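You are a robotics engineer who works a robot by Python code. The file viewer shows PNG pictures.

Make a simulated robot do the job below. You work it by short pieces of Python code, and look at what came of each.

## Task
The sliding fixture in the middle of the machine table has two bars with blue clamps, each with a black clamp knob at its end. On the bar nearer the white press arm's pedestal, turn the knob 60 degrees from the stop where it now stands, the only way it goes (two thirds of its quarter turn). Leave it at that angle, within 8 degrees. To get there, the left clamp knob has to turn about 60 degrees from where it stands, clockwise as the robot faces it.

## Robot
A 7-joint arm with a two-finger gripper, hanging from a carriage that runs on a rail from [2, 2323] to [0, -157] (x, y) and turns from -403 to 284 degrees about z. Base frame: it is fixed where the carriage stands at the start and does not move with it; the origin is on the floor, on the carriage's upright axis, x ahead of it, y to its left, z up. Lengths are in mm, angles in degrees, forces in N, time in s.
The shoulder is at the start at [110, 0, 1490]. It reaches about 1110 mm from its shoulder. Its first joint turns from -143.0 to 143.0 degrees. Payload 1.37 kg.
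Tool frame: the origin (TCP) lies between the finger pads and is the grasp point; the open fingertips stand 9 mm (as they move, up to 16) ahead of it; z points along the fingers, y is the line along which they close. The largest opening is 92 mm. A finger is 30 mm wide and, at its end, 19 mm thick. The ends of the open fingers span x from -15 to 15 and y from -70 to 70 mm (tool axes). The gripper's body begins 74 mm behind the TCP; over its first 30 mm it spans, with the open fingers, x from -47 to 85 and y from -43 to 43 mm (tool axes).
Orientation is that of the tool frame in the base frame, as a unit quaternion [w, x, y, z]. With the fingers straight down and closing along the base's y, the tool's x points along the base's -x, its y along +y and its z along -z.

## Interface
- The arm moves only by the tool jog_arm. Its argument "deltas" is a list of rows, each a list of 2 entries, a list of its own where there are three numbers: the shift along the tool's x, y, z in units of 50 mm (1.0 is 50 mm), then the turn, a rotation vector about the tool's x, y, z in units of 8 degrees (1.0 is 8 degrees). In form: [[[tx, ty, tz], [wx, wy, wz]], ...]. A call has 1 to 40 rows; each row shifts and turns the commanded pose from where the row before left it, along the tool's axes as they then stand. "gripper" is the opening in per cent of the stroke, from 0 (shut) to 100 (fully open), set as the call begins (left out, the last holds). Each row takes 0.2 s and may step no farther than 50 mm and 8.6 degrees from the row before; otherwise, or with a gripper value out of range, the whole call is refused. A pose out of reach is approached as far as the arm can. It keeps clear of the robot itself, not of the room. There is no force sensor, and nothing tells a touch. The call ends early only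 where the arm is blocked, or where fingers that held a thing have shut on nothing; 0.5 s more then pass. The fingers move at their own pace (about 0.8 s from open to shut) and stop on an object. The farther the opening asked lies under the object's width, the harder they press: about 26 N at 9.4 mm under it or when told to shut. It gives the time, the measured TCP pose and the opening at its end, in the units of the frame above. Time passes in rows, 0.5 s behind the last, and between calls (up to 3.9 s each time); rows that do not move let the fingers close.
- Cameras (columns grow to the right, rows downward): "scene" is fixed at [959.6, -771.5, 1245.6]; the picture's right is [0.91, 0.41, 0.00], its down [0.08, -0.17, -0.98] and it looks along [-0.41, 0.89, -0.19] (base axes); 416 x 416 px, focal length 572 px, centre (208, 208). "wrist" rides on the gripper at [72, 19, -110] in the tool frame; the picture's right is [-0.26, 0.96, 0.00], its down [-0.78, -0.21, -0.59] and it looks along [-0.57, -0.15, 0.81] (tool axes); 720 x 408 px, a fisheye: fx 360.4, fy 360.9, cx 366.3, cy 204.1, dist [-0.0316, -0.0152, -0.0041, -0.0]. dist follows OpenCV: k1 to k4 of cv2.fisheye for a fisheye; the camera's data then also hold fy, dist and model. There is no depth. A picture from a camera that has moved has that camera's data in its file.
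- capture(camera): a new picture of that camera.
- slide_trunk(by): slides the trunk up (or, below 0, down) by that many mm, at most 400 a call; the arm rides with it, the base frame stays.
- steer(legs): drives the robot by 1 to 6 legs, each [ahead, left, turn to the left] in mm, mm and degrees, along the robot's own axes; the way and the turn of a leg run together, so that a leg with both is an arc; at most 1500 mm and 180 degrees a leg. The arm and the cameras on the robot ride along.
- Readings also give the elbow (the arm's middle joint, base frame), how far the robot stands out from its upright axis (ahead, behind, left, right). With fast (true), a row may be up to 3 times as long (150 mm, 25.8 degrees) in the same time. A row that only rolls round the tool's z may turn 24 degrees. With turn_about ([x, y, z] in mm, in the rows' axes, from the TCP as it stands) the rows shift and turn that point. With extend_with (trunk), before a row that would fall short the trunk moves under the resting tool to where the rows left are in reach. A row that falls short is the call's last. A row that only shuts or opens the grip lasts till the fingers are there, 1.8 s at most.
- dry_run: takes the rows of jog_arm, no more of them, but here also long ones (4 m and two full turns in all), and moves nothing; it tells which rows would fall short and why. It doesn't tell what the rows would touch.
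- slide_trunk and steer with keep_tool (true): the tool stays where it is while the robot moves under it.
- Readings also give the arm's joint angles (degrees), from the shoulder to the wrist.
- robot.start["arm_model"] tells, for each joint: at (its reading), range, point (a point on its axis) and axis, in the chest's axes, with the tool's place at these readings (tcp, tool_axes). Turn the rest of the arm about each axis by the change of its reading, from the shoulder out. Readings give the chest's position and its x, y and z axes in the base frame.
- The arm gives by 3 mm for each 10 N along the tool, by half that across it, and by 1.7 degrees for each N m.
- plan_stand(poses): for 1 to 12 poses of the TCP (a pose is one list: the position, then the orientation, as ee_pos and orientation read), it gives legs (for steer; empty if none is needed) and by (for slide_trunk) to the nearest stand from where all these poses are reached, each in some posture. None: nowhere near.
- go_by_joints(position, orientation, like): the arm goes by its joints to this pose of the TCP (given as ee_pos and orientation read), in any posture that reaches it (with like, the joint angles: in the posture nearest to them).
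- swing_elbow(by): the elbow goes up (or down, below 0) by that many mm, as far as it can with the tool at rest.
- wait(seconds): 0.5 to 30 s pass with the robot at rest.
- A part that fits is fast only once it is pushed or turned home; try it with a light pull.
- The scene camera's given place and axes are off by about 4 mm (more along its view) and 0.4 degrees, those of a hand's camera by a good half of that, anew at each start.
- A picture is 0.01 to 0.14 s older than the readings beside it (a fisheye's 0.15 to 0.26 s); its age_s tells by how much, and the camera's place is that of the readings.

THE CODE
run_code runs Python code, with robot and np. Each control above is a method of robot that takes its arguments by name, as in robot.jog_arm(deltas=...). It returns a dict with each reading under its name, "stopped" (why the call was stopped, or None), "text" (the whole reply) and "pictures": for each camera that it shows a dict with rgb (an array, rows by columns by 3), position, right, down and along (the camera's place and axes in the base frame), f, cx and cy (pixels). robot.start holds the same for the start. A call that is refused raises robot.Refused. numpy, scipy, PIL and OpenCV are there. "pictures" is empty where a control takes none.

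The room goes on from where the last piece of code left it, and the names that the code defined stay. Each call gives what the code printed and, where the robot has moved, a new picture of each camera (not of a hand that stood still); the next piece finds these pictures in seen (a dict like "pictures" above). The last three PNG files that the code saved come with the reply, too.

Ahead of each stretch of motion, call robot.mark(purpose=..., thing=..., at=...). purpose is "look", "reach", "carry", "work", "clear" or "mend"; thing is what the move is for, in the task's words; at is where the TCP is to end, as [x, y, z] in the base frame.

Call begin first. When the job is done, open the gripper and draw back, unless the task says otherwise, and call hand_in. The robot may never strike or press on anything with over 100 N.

Request:
begin()

```text
The code runs in /workdir/runs/start0.
time_s: 0.0
ee_pos: [773.3, -197.9, 1248.8]
orientation: [0.0, -0.001, 1.0, 0.0]
grip_width: 91.6
joint angles: [41.3, 37.3, -15.6, 1.4, 12.3, -38.0, -6.8]
elbow: [549.7, -170.0, 1482.1]
trunk travel left (down, up): [-322.0, 259.0]
robot x, y, heading: [3.1, -1.3, -0.0]
stands out: [831.0, 140.0, 109.0, 270.0]
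chest position: [0.4, -0.0, 1404.5]
chest axes: [[1.0, 0.0, 0.0], [0.0, 1.0, 0.0], [0.0, 0.0, 1.0]]
at 0 s; pictures: scene, wrist
```

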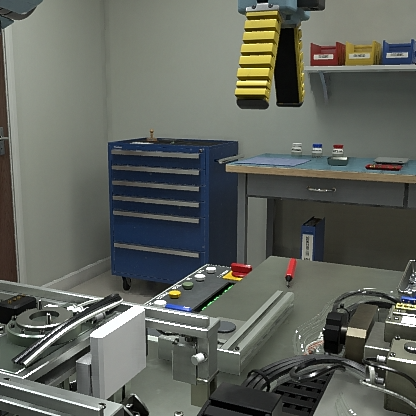

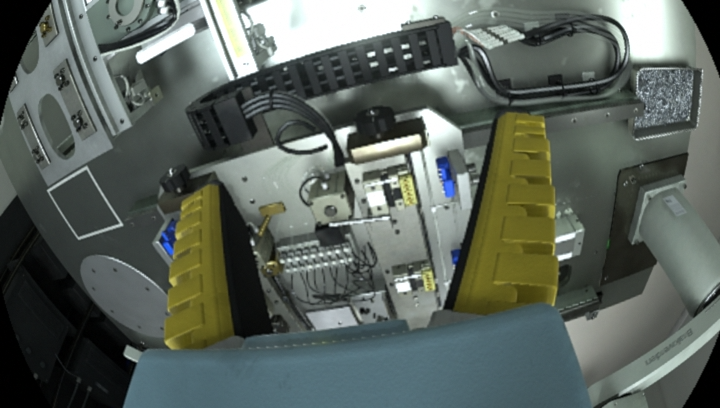

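```python
import json
from PIL import Image
s=robot.start
for k,v in s.items():
    if k!='pictures': print(k, v)
for c,p in s['pictures'].items():
    print(c,{k:v for k,v in p.items() if k!='rgb'})
Image.fromarray(s['pictures']['wrist']['rgb']).resize((1800,1020),Image.LANCZOS).save('w0.png')
Image.fromarray(s['pictures']['scene']['rgb']).resize((1248,1248),Image.LANCZOS).save('s0.png')
```

```text
stopped None
text time_s: 0.0
ee_pos: [773.3, -197.9, 1248.8]
orientation: [0.0, -0.001, 1.0, 0.0]
grip_width: 91.6
joint angles: [41.3, 37.3, -15.6, 1.4, 12.3, -38.0, -6.8]
elbow: [549.7, -170.0, 1482.1]
trunk travel left (down, up): [-322.0, 259.0]
robot x, y, heading: [3.1, -1.3, -0.0]
stands out: [831.0, 140.0, 109.0, 270.0]
chest position: [0.4, -0.0, 1404.5]
chest axes: [[1.0, 0.0, 0.0], [0.0, 1.0, 0.0], [0.0, 0.0, 1.0]]
time_s 0.0
ee_pos [773.3, -197.9, 1248.8]
orientation [0.0, -0.001, 1.0, 0.0]
grip_width 91.6
joint angles [41.3, 37.3, -15.6, 1.4, 12.3, -38.0, -6.8]
elbow [549.7, -170.0, 1482.1]
trunk travel left (down, up) [-322.0, 259.0]
robot x, y, heading [3.1, -1.3, -0.0]
stands out [831.0, 140.0, 109.0, 270.0]
chest position [0.4, -0.0, 1404.5]
chest axes [[1.0, 0.0, 0.0], [0.0, 1.0, 0.0], [0.0, 0.0, 1.0]]
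arm_model {'at': [41.26, 37.34, -15.62, 1.36, 12.28, -38.01, -6.84], 'range': [[-141.0, 141.0], [-24.0, 37.0], [-36.0, 36.0], [-17.0, 37.0], [-164.0, 164.0], [-39.0, 39.0], [-172.0, 172.0]], 'point': [[110.0, 0.0, 85.0], [190.5, -70.6, -72.2], [295.9, -138.7, -22.0], [548.7, -172.5, 74.3], [610.5, -179.9, 102.0], [773.1, -199.4, 56.6], [773.1, -199.4, -3.4]], 'axis': [[0.0, 0.0, -1.0], [-1.9785, -2.2551, 0.0], [0.5634, -0.4943, -1.8542], [-0.8097, -3.8393, 0.7775], [0.9068, -0.1088, 0.4072], [-0.3574, -2.9786, 0.0001], [-0.0002, 0.0, -1.0]], 'slides': [False, False, False, False, False, False, False], 'tcp': [773.1, -199.4, -156.3], 'tool_axes': [[-1.0, 0.0001, 0.0002], [0.0001, 1.0, 0.0], [-0.0002, 0.0, -1.0]]}
scene {'position': array([ 959.6, -771.5, 1245.6]), 'right': array([0.9109, 0.4125, 0.    ]), 'down': array([ 0.0774, -0.1709, -0.9822]), 'along': array([-0.4052,  0.8948, -0.1876]), 'f': 571.5, 'cx': 208.0, 'cy': 208.0, 'age_s': 0.023}
wrist {'position': array([ 701.8, -179.2, 1359.6]), 'right': array([0.2619, 0.9651, 0.0013]), 'down': array([ 0.7791, -0.2122,  0.5899]), 'along': array([ 0.5696, -0.1534, -0.8074]), 'f': 360.4, 'cx': 366.3, 'cy': 204.1, 'fy': 360.9, 'dist': array([-0.0316, -0.0152, -0.0041, -0.    ]), 'model': 'fisheye', 'age_s': 0.155}
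at 0 s; pictures: w0.png, s0.png
```

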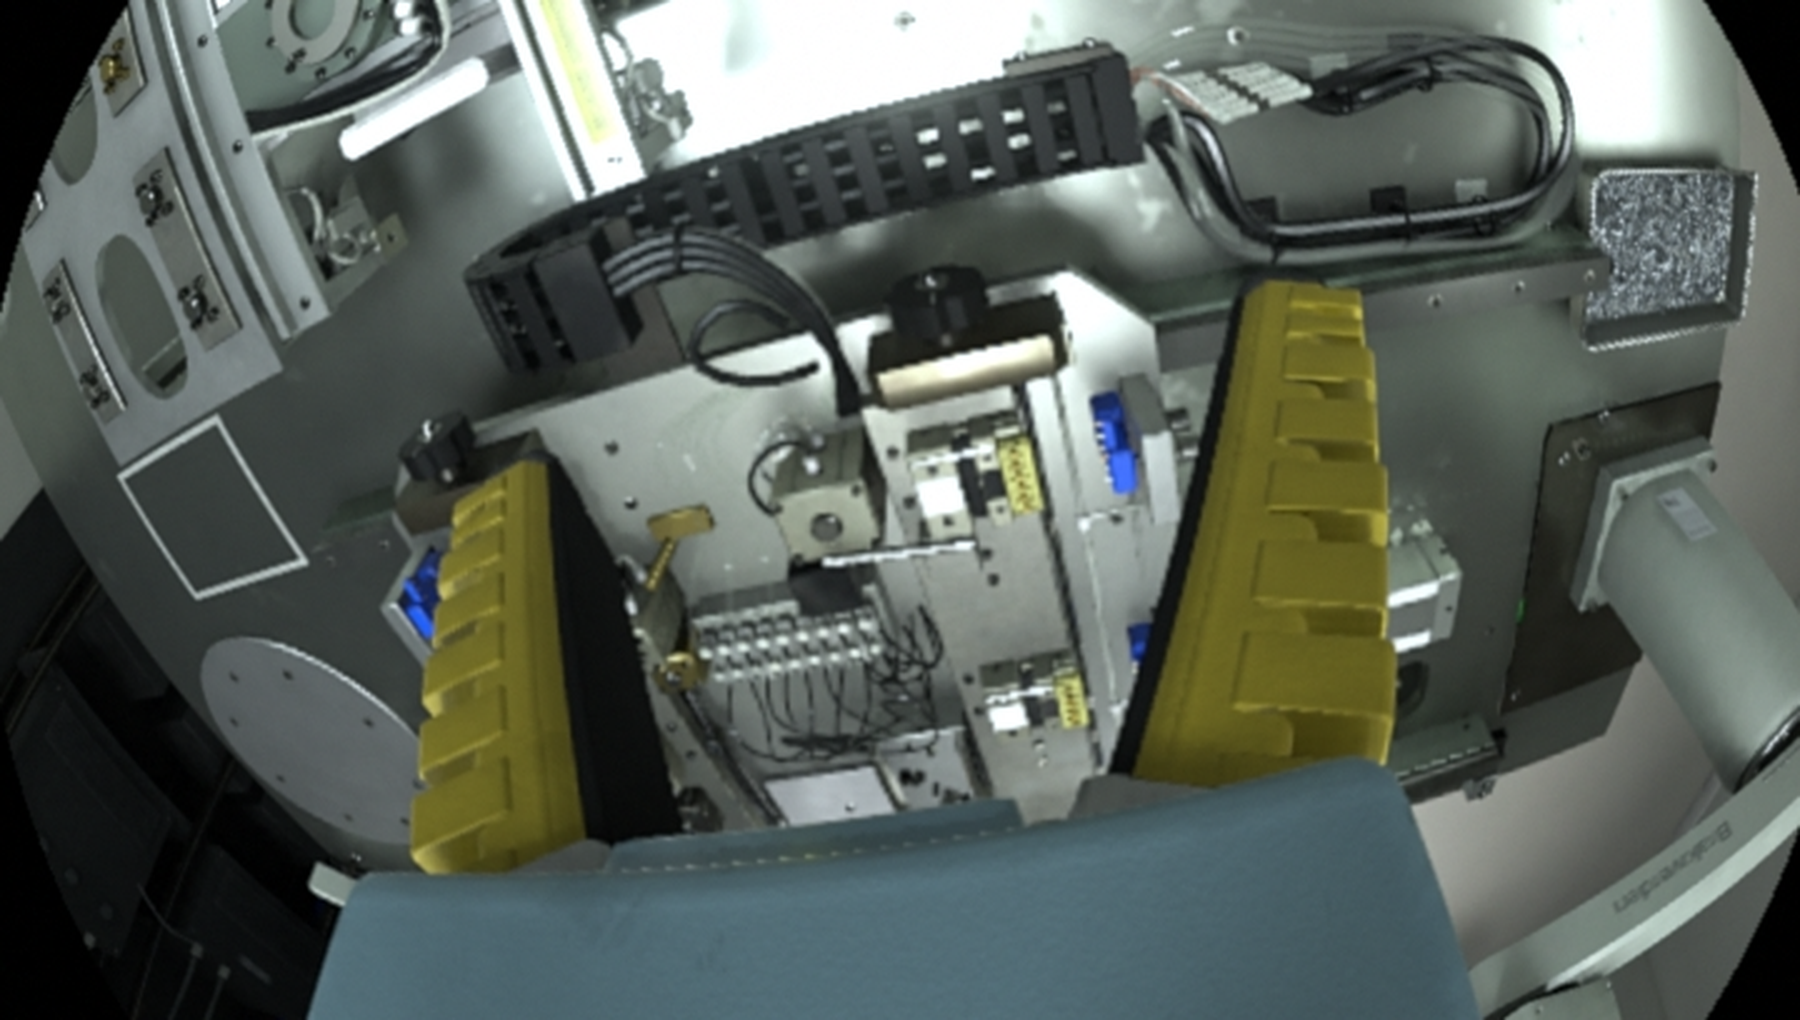

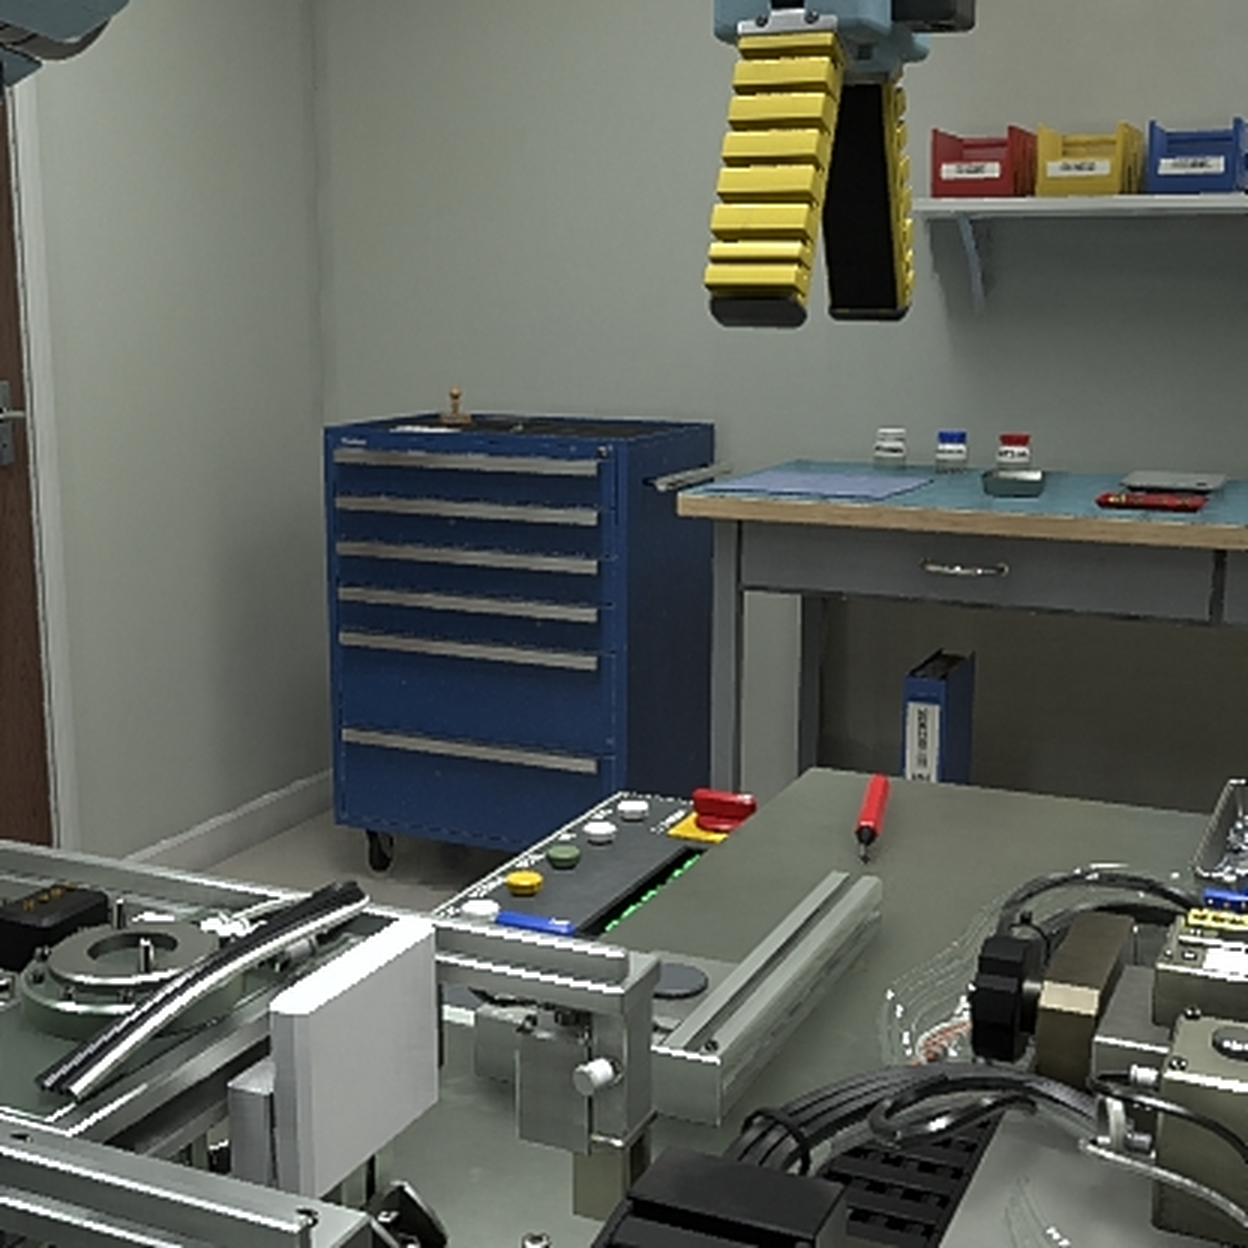

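```python
import cv2
from scipy.spatial.transform import Rotation as R
def ray(p,u,v):
    if p.get('model')=='fisheye':
        K=np.array([[p['f'],0,p['cx']],[0,p['fy'],p['cy']],[0,0,1.]])
        xy=cv2.fisheye.undistortPoints(np.array([[[u,v]]],float),K,np.array(p['dist'],float))[0,0]
    else:
        xy=[(u-p['cx'])/p['f'],(v-p['cy'])/p['f']]
    d=xy[0]*np.array(p['right'])+xy[1]*np.array(p['down'])+np.array(p['along'])
    return np.array(p['position'],float),d/np.linalg.norm(d)
def proj(p,X):
    X=np.atleast_2d(np.array(X,float))-p['position']
    c=np.stack([X@p['right'],X@p['down'],X@p['along']],1)
    if p.get('model')=='fisheye':
        r=np.hypot(c[:,0],c[:,1]); th=np.arctan2(r,c[:,2]); k=p['dist']
        td=th*(1+k[0]*th**2+k[1]*th**4+k[2]*th**6+k[3]*th**8)
        return np.stack([p['cx']+p['f']*td*c[:,0]/np.maximum(r,1e-9),p['cy']+p['fy']*td*c[:,1]/np.maximum(r,1e-9)],1)
    return np.stack([p['cx']+p['f']*c[:,0]/c[:,2],p['cy']+p['f']*c[:,1]/c[:,2]],1)
def tri(rays):
    A=np.zeros((3,3));b=np.zeros(3)
    for o,d in rays:
        M=np.eye(3)-np.outer(d,d);A+=M;b+=M@o
    X=np.linalg.solve(A,b)
    return X,[np.linalg.norm(np.cross(X-o,d)) for o,d in rays]
W0=s['pictures']['wrist'];S0=s['pictures']['scene']
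print(tri([ray(W0,375,120),ray(S0,333,332)]))
def crop(p,box,z,name,gamma=1.0):
    im=p['rgb'] if isinstance(p,dict) else p
    a=(255*(im/255.)**gamma).astype(np.uint8)
    I=Image.fromarray(a).crop(box)
    I=I.resize((I.width*z,I.height*z),Image.BICUBIC); I.save(name); return I
def avg(cam,n=8):
    ps=[robot.capture(camera=cam)['pictures'][cam] for i in range(n)]
    p=dict(ps[-1]); p['rgb']=np.mean([q['rgb'].astype(float) for q in ps],0); return p
Wa=avg('wrist');Sa=avg('scene')
crop(Wa,(330,85,450,185),10,'a.png',0.55)
crop(Sa,(296,280,416,390),10,'b.png',0.55)
crop(Wa,(140,145,240,235),10,'c.png',0.55)
```

```text
(array([ 847.11490958, -208.56014734, 1007.56400796]), [np.float64(0.15233991226329466), np.float64(0.15233991226358537)])
at 0 s; pictures: a.png, b.png, c.png
```

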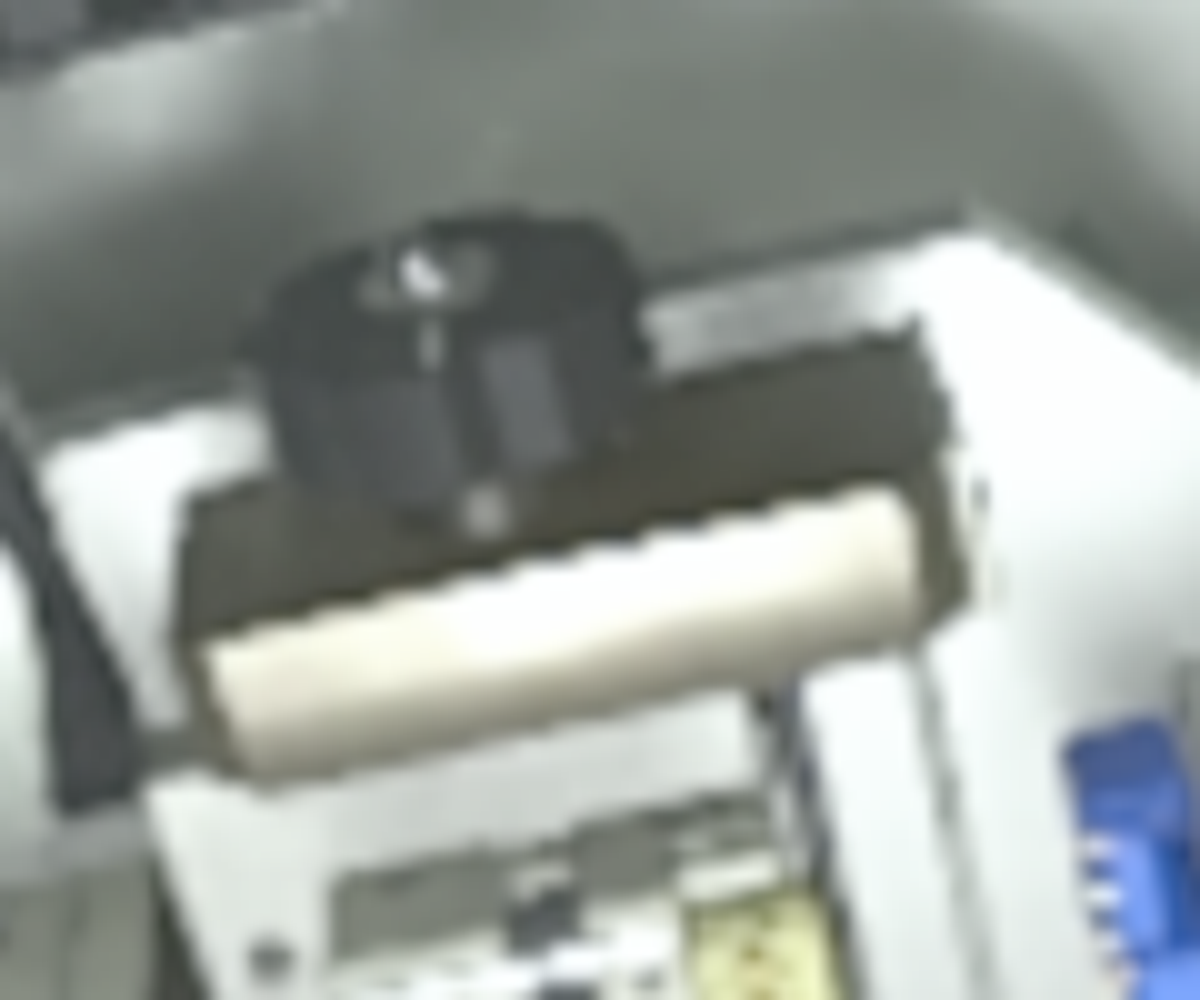

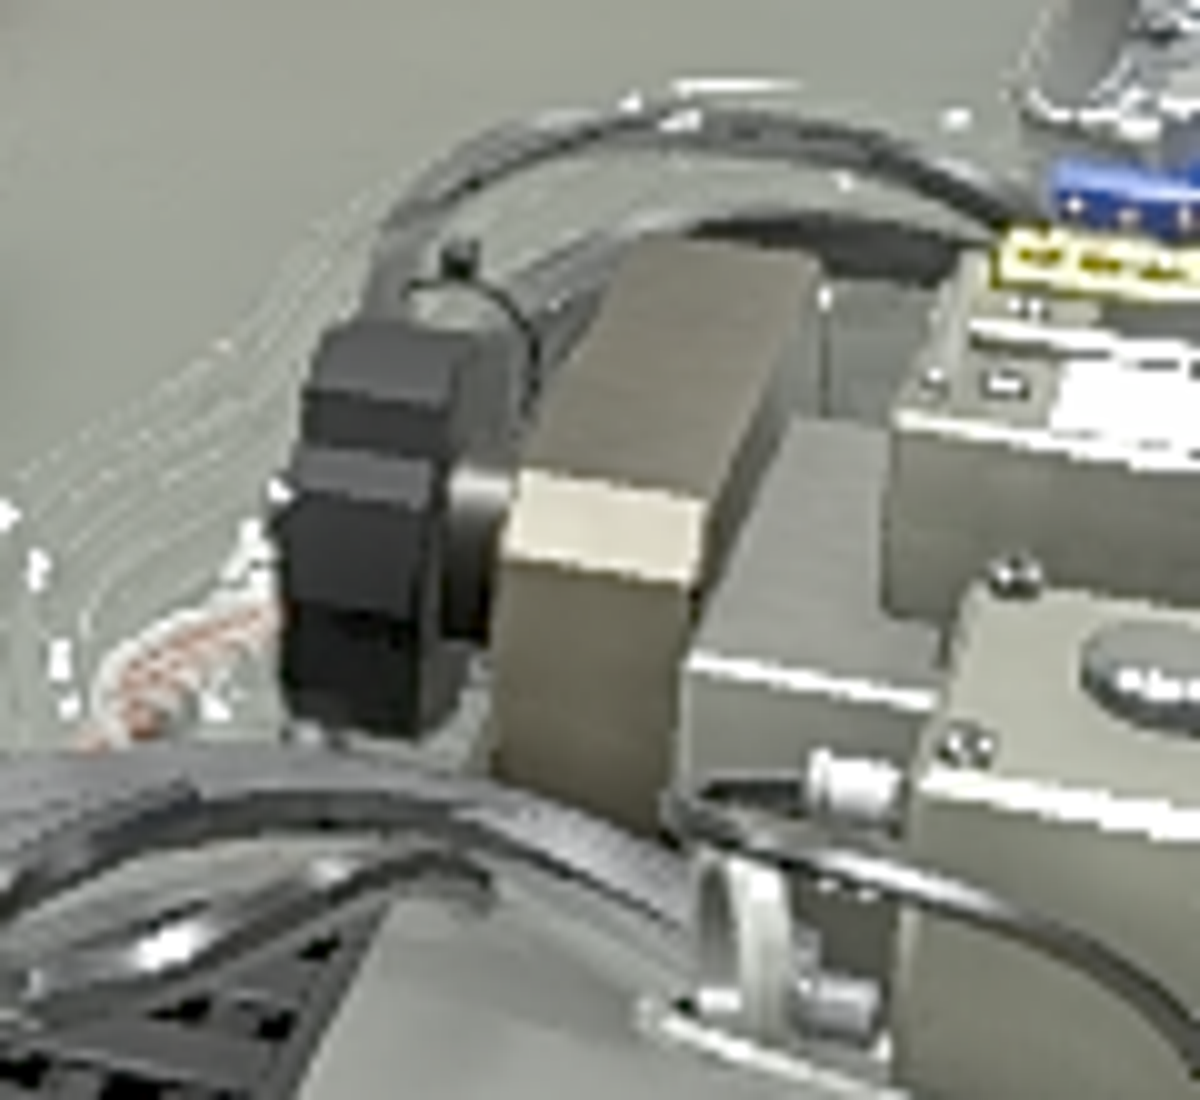

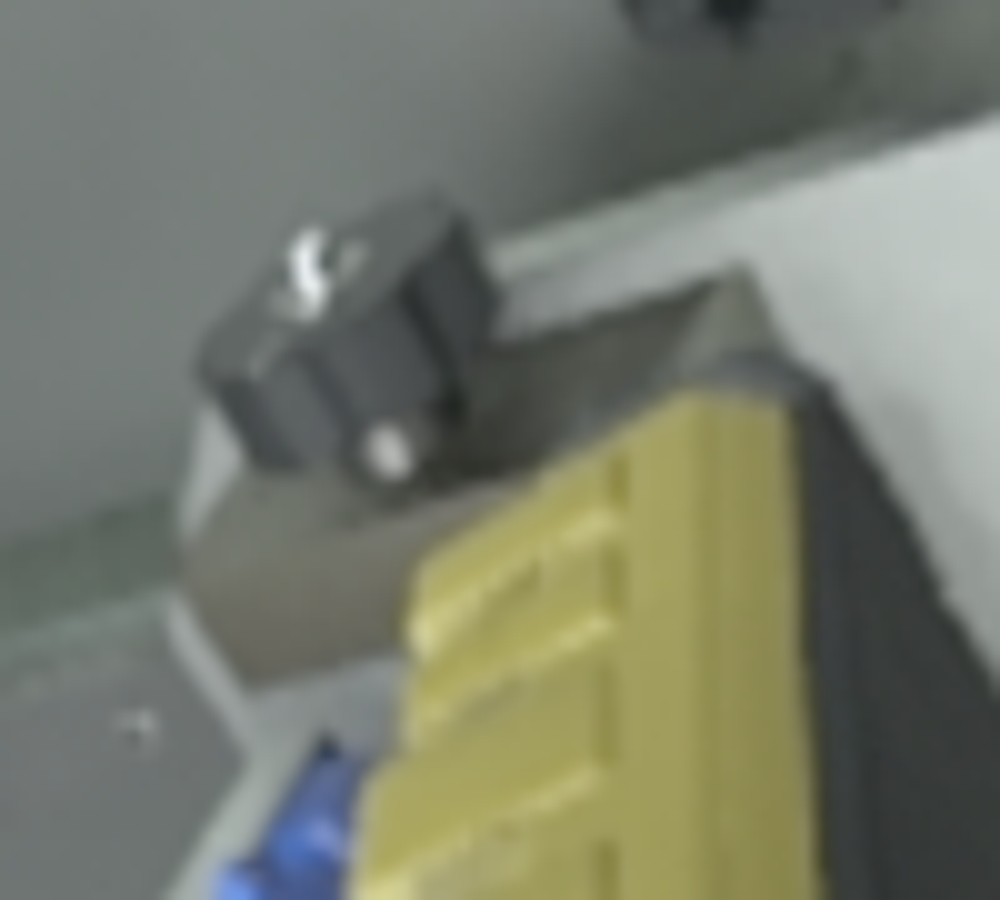

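```python
def wa(x,y): return (330+x/10-0.5,85+y/10-0.5)
def sb(x,y): return (296+x/10-0.5,280+y/10-0.5)
pairs={'top front -y':(wa(208,650),sb(522,470)),'top back -y':(wa(255,785),sb(703,503)),'top front +y':(wa(895,485),sb(645,237)),'top back +y':(wa(922,625),sb(818,257)),'screw':(wa(425,272),sb(280,510))}
P={}
for k,(a,b) in pairs.items():
    X,e=tri([ray(W0,*a),ray(S0,*b)]);P[k]=X;print(k,X.round(1),np.round(e,1))
# rectified top-down view
def ortho(p,z,x0,x1,y0,y1,res,name,gamma=0.7):
    xs=np.arange(x1,x0,-res);ys=np.arange(y1,y0,-res)
    Y,X=np.meshgrid(ys,xs)
    uv=proj(p,np.stack([X.ravel(),Y.ravel(),np.full(X.size,z)],1)).astype(np.float32)
    im=cv2.remap(p['rgb'].astype(np.float32),uv[:,0].reshape(X.shape),uv[:,1].reshape(X.shape),cv2.INTER_CUBIC)
    im=(255*(np.clip(im,0,255)/255)**gamma).astype(np.uint8).copy()
    for x in range(int(np.ceil(x0/50)*50),int(x1),50):
        r=int((x1-x)/res);cv2.line(im,(0,r),(15,r),(255,0,0),1);cv2.putText(im,str(x),(18,r+4),0,0.45,(255,0,0),1)
    for y in range(int(np.ceil(y0/50)*50),int(y1),50):
        c=int((y1-y)/res);cv2.line(im,(c,0),(c,15),(255,0,0),1);cv2.putText(im,str(y),(c-18,28),0,0.45,(255,0,0),1)
    Image.fromarray(im).save(name)
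ortho(Wa,1000,680,1150,-600,50,0.5,'a.png')
crop(Sa,(0,240,416,416),4,'b.png',0.7)
```

```text
top front -y [ 865.8 -239.5 1028. ] [1.7 1.7]
top back -y [ 882.9 -239.4 1027.4] [1.7 1.7]
top front +y [ 865.4 -166.7 1027.2] [1.4 1.4]
top back +y [ 882.9 -166.8 1027.3] [2.2 2.2]
screw [ 837.2 -209.1 1007.7] [0.3 0.3]
at 0 s; pictures: a.png, b.png
```

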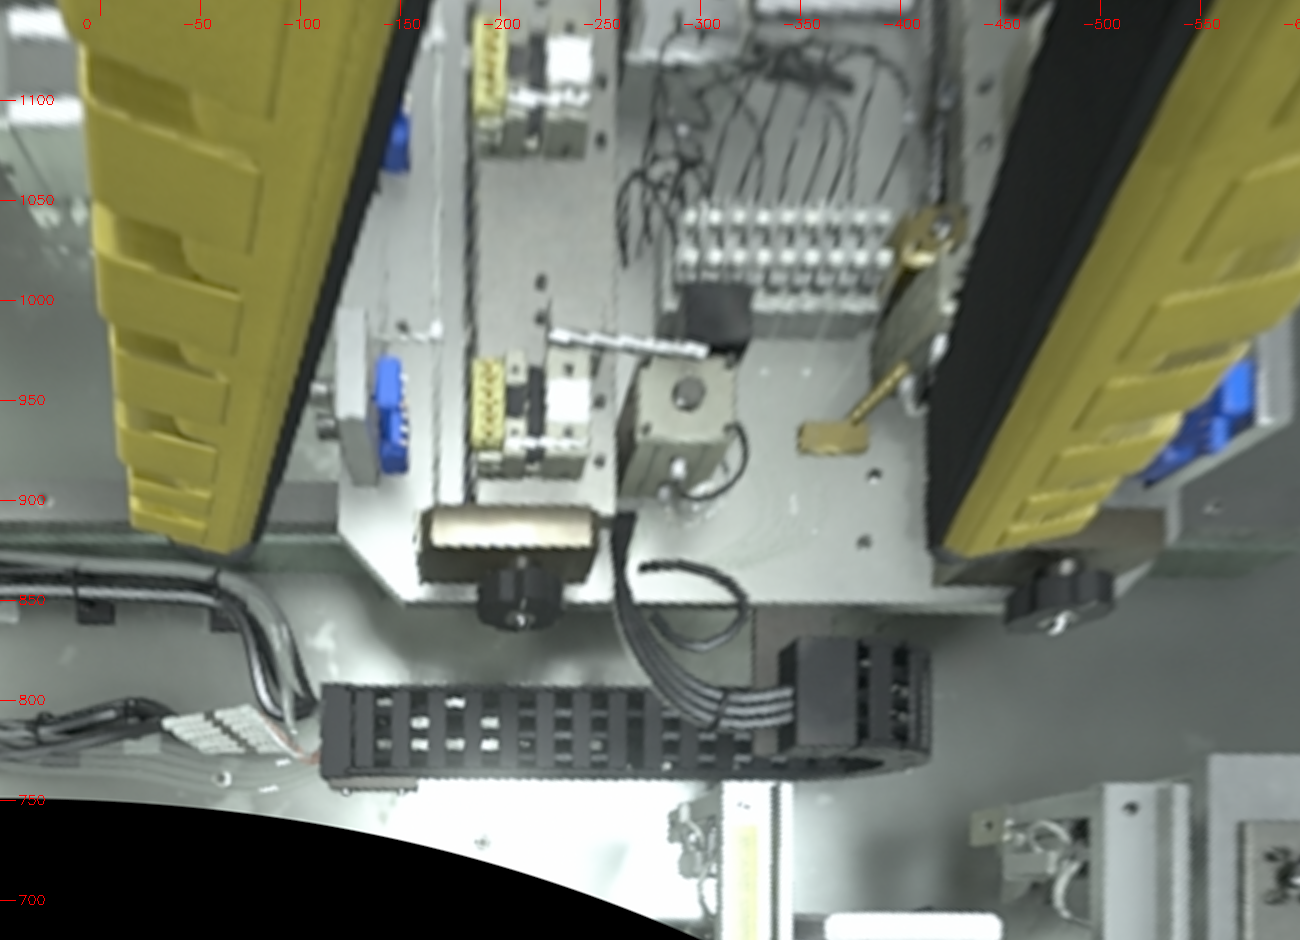

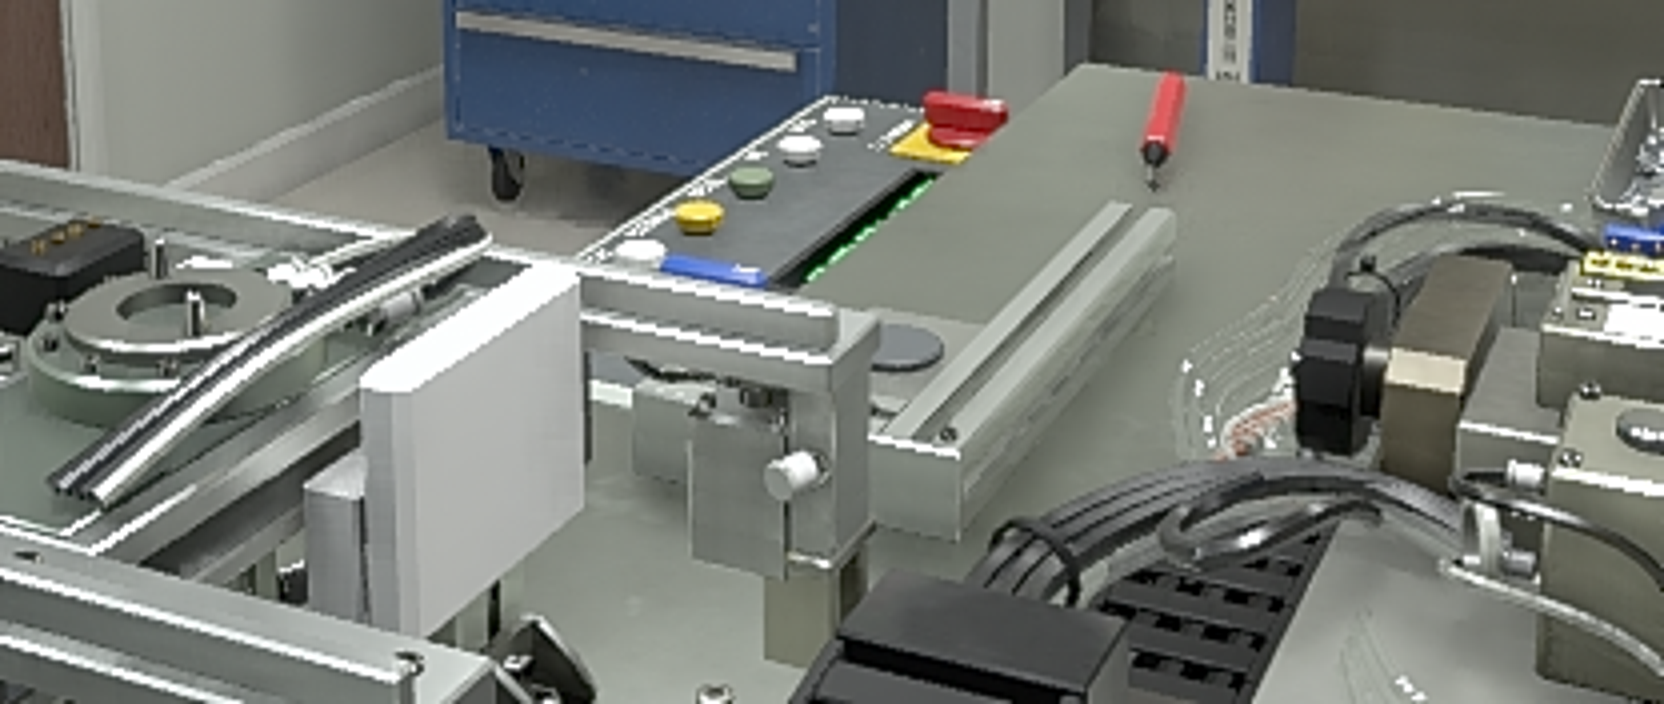

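```python
def w25(x,y): return (x/2.5-0.5,y/2.5-0.5)
def s4(x,y): return (x/4-0.5,240+y/4-0.5)
pairs={'rail end +y':(w25(643,180),s4(880,318)),'rail end -y':(w25(580,200),s4(835,365)),'cable tie':(w25(678,232),s4(1005,522)),'chain end back':(w25(622,335),s4(1128,612)),'chain end front':(w25(592,237),s4(895,570)),'cyl':(w25(827,527),s4(1650,428)),'plate top +y':(w25(483,70),s4(565,265)),'loop':(w25(692,345),s4(1165,540)),'block low -y':(wa(185,497),sb(490,775)),'red wire':(w25(1165,85),s4(1235,440))}
for k,(a,b) in pairs.items():
    X,e=tri([ray(W0,*a),ray(S0,*b)]);print(k,X.round(1),np.round(e,1))
def q2R(q): return R.from_quat([q[1],q[2],q[3],q[0]])
def R2q(r):
    q=r.as_quat();return [q[3],q[0],q[1],q[2]]
Rdown=R.from_matrix(np.diag([-1.,1,-1]))
def ori(pitch,roll): # pitch: tool z below level; roll about base +x
    return R.from_euler('x',roll,degrees=True)*R.from_euler('y',-(90-pitch),degrees=True)*Rdown
print(ori(35,0).as_matrix().round(2))
def rows_from(poses):
    out=[]
    for (p0,r0),(p1,r1) in zip(poses[:-1],poses[1:]):
        out.append([(r0.inv().apply(np.array(p1)-p0)/50).tolist(),(np.degrees((r0.inv()*r1).as_rotvec())/8).tolist()])
    return out
def line(p0,r0,p1,r1,n,ease=True):
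    t=np.linspace(0,1,n+1)
    if ease: t=0.5*t+0.5*(3*t**2-2*t**3)
    rv=(r0.inv()*r1).as_rotvec()
    return [(np.array(p0)+(np.array(p1)-p0)*a,r0*R.from_rotvec(rv*a)) for a in t]
p0=np.array(s['ee_pos']);r0=q2R(s['orientation'])
G=np.array([839,-209,1007.5])
for pitch in (25,35,45):
  for roll in (-30,-45,-60):
    rg=ori(pitch,roll);pre=G-60*rg.apply([0,0,1])
    poses=[(p0,r0),(pre,rg),(G,rg)]+[(G,ori(pitch,roll+a)) for a in range(10,71,10)]
    print(pitch,roll,robot.dry_run(deltas=rows_from(poses))['text'])
```

```text
rail end +y [ 755.3 -297.8 1039.3] [1.7 1.7]
rail end -y [ 754.8 -325.1 1037.9] [2.6 2.6]
cable tie [ 790.  -306.8  998. ] [2.5 2.5]
chain end back [ 828.8 -347.3 1003.8] [5.6 5.6]
chain end front [ 778.1 -343.6 1001.2] [2.3 2.3]
cyl [ 928.6 -281.9 1036.6] [1.1 1.1]
plate top +y [ 689.8 -334.1 1055.4] [2.2 2.2]
loop [ 835.1 -317.9 1008.5] [1.2 1.2]
block low -y [ 863.3 -241.9  996.5] [3. 3.]
red wire [791.7 -78.9 923.7] [1.6 1.6]
[[-0.57  0.    0.82]
 [ 0.    1.    0.  ]
 [-0.82  0.   -0.57]]
25 -30 every row is in reach
25 -45 every row is in reach
25 -60 every row is in reach
35 -30 every row is in reach
35 -45 every row is in reach
35 -60 every row is in reach
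45 -30 every row is in reach
45 -45 every row is in reach
45 -60 every row is in reach
at 0 s; pictures: scene, wrist
```

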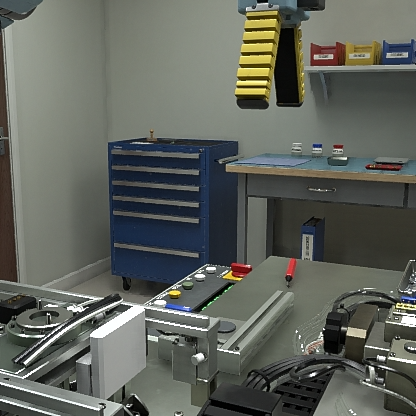

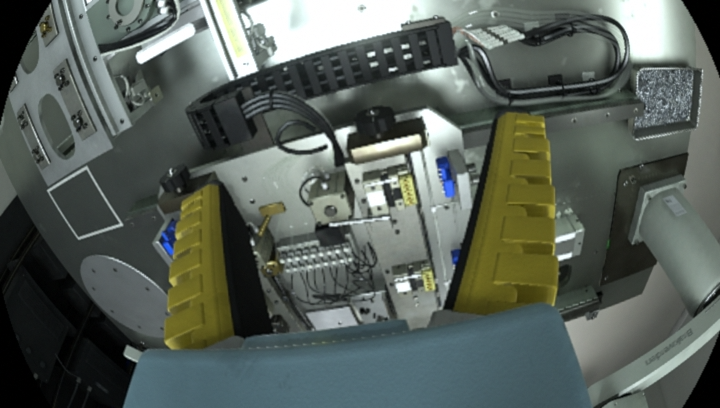

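```python
def face(p,x,cy,cz,half=32,res=0.08,gamma=0.5,lo=0,hi=255):
    ys=np.arange(cy+half,cy-half,-res);zs=np.arange(cz+half,cz-half,-res)
    Y,Z=np.meshgrid(ys,zs)
    uv=proj(p,np.stack([np.full(Y.size,x),Y.ravel(),Z.ravel()],1)).astype(np.float32)
    im=cv2.remap(p['rgb'].astype(np.float32),uv[:,0].reshape(Y.shape),uv[:,1].reshape(Y.shape),cv2.INTER_CUBIC)
    return (255*np.clip((im-lo)/(hi-lo),0,1)**gamma).astype(np.uint8).copy()
Image.fromarray(face(Wa,838.5,-209,1007.5,hi=90,gamma=0.7)).save('a.png')
crop(np.clip(Sa['rgb']*3.5,0,255),(315,305,355,360),18,'b.png',0.7)
crop(np.clip(Wa['rgb']*4,0,255),(350,100,400,145),18,'c.png',0.8)
```

```text
at 0 s; pictures: a.png, b.png, c.png
```

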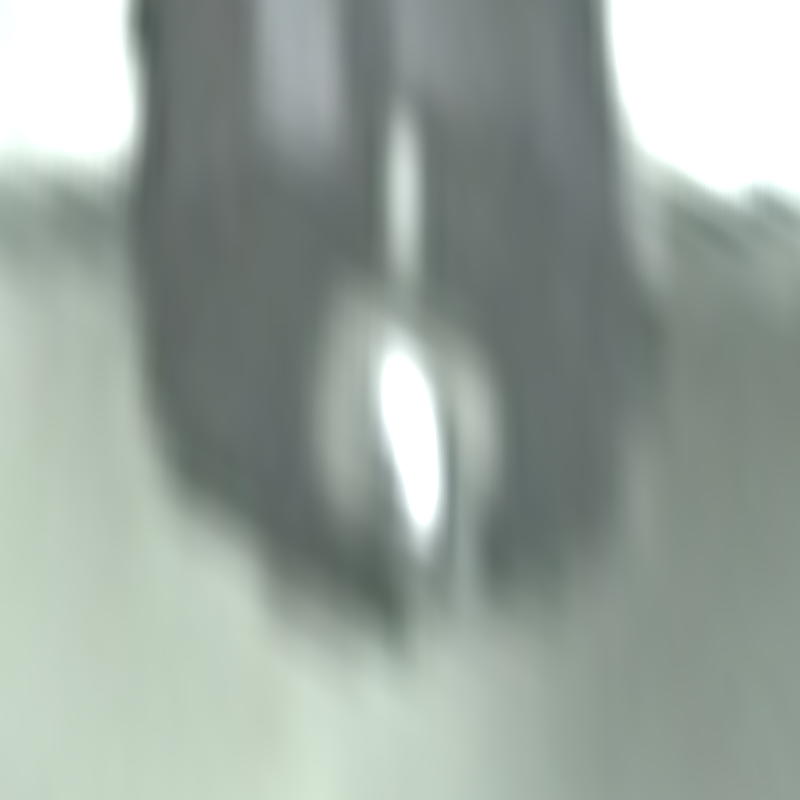

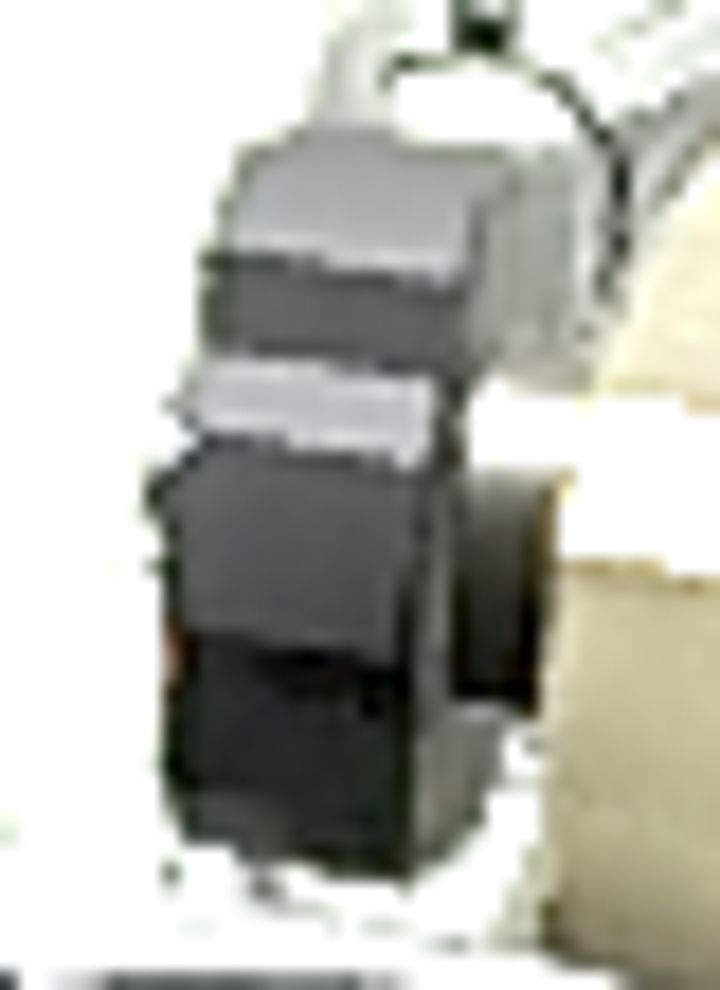

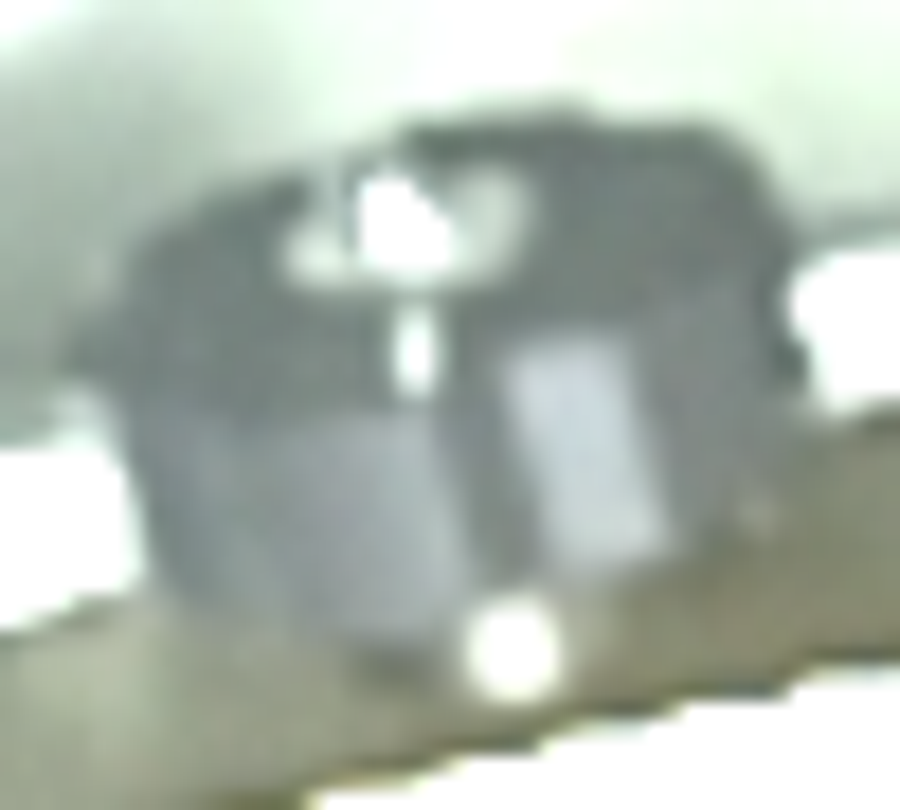

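```python
rg=ori(35,-35);pre=G-55*rg.apply([0,0,1])
rows=rows_from(line(p0,r0,pre,rg,11))
print(pre,robot.dry_run(deltas=rows)['text'])
robot.mark(purpose='reach',thing='left clamp knob',at=pre.round(1).tolist())
r=robot.jog_arm(deltas=rows,gripper=70);print(r['text'])
cmd=(pre,rg)
```

```text
[ 793.94663756 -190.90555394 1033.34154707] every row is in reach
time_s: 3.7
ee_pos: [794.6, -192.9, 1034.0]
orientation: [0.441, -0.138, 0.846, -0.267]
grip_width: 65.4
joint angles: [34.8, 6.3, -27.7, 24.1, -36.8, -17.9, -61.9]
elbow: [415.7, 23.3, 1090.0]
joints allow a turn about the tool's z of: [240.0, -180.0]
trunk travel left (down, up): [-322.0, 259.0]
robot x, y, heading: [3.1, -1.3, -0.0]
stands out: [817.0, 140.0, 131.0, 246.0]
chest position: [0.6, -0.0, 1405.0]
chest axes: [[1.0, 0.0, 0.0002], [0.0, 1.0, 0.0], [-0.0002, 0.0, 1.0]]
at 4 s; pictures: scene, wrist
```

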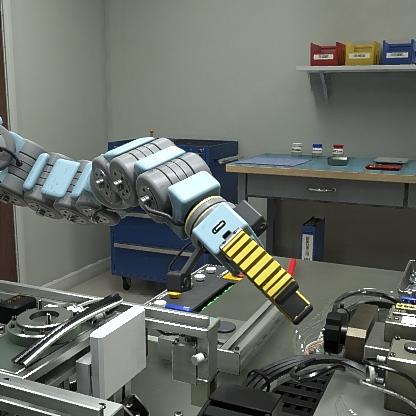

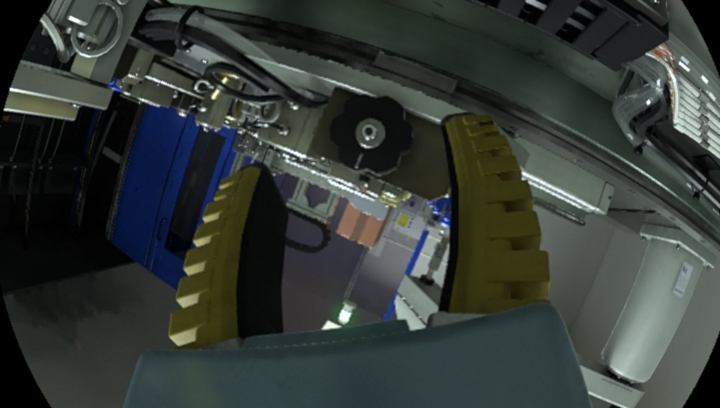

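```python
W1=avg('wrist');S1=avg('scene')
print({k:v for k,v in W1.items() if k!='rgb'})
print(robot.capture(camera='wrist')['text'])
X,e=tri([ray(W0,*wa(425,272)),ray(S0,*sb(280,510)),ray(W1,370,132)]);print(X,e)
print(tri([ray(W0,*wa(425,272)),ray(W1,370,132)]))
Image.fromarray(face(W1,839,-209,1007.5,half=40,res=0.08,hi=110,gamma=0.7)).save('a.png')
crop(W1,(220,50,540,260),5,'b.png',0.55)
crop(S1,(150,180,416,400),5,'c.png',0.7)
```

```text
{'position': array([ 663.5, -174.7, 1028.2]), 'right': array([ 0.1501,  0.9142, -0.3764]), 'down': array([-0.0368,  0.3856,  0.922 ]), 'along': array([ 0.988 , -0.1246,  0.0915]), 'f': 360.4, 'cx': 366.3, 'cy': 204.1, 'fy': 360.9, 'dist': array([-0.0316, -0.0152, -0.0041, -0.    ]), 'model': 'fisheye', 'age_s': 0.172}
taken
[ 837.09706725 -208.99153828 1009.27843104] [np.float64(0.7477330135243377), np.float64(1.4800293878500868), np.float64(1.7212005180713617)]
(array([ 835.71055242, -208.51528744, 1011.03434813]), [np.float64(0.427139048389396), np.float64(0.4271390483893205)])
at 4 s; pictures: a.png, b.png, c.png
```

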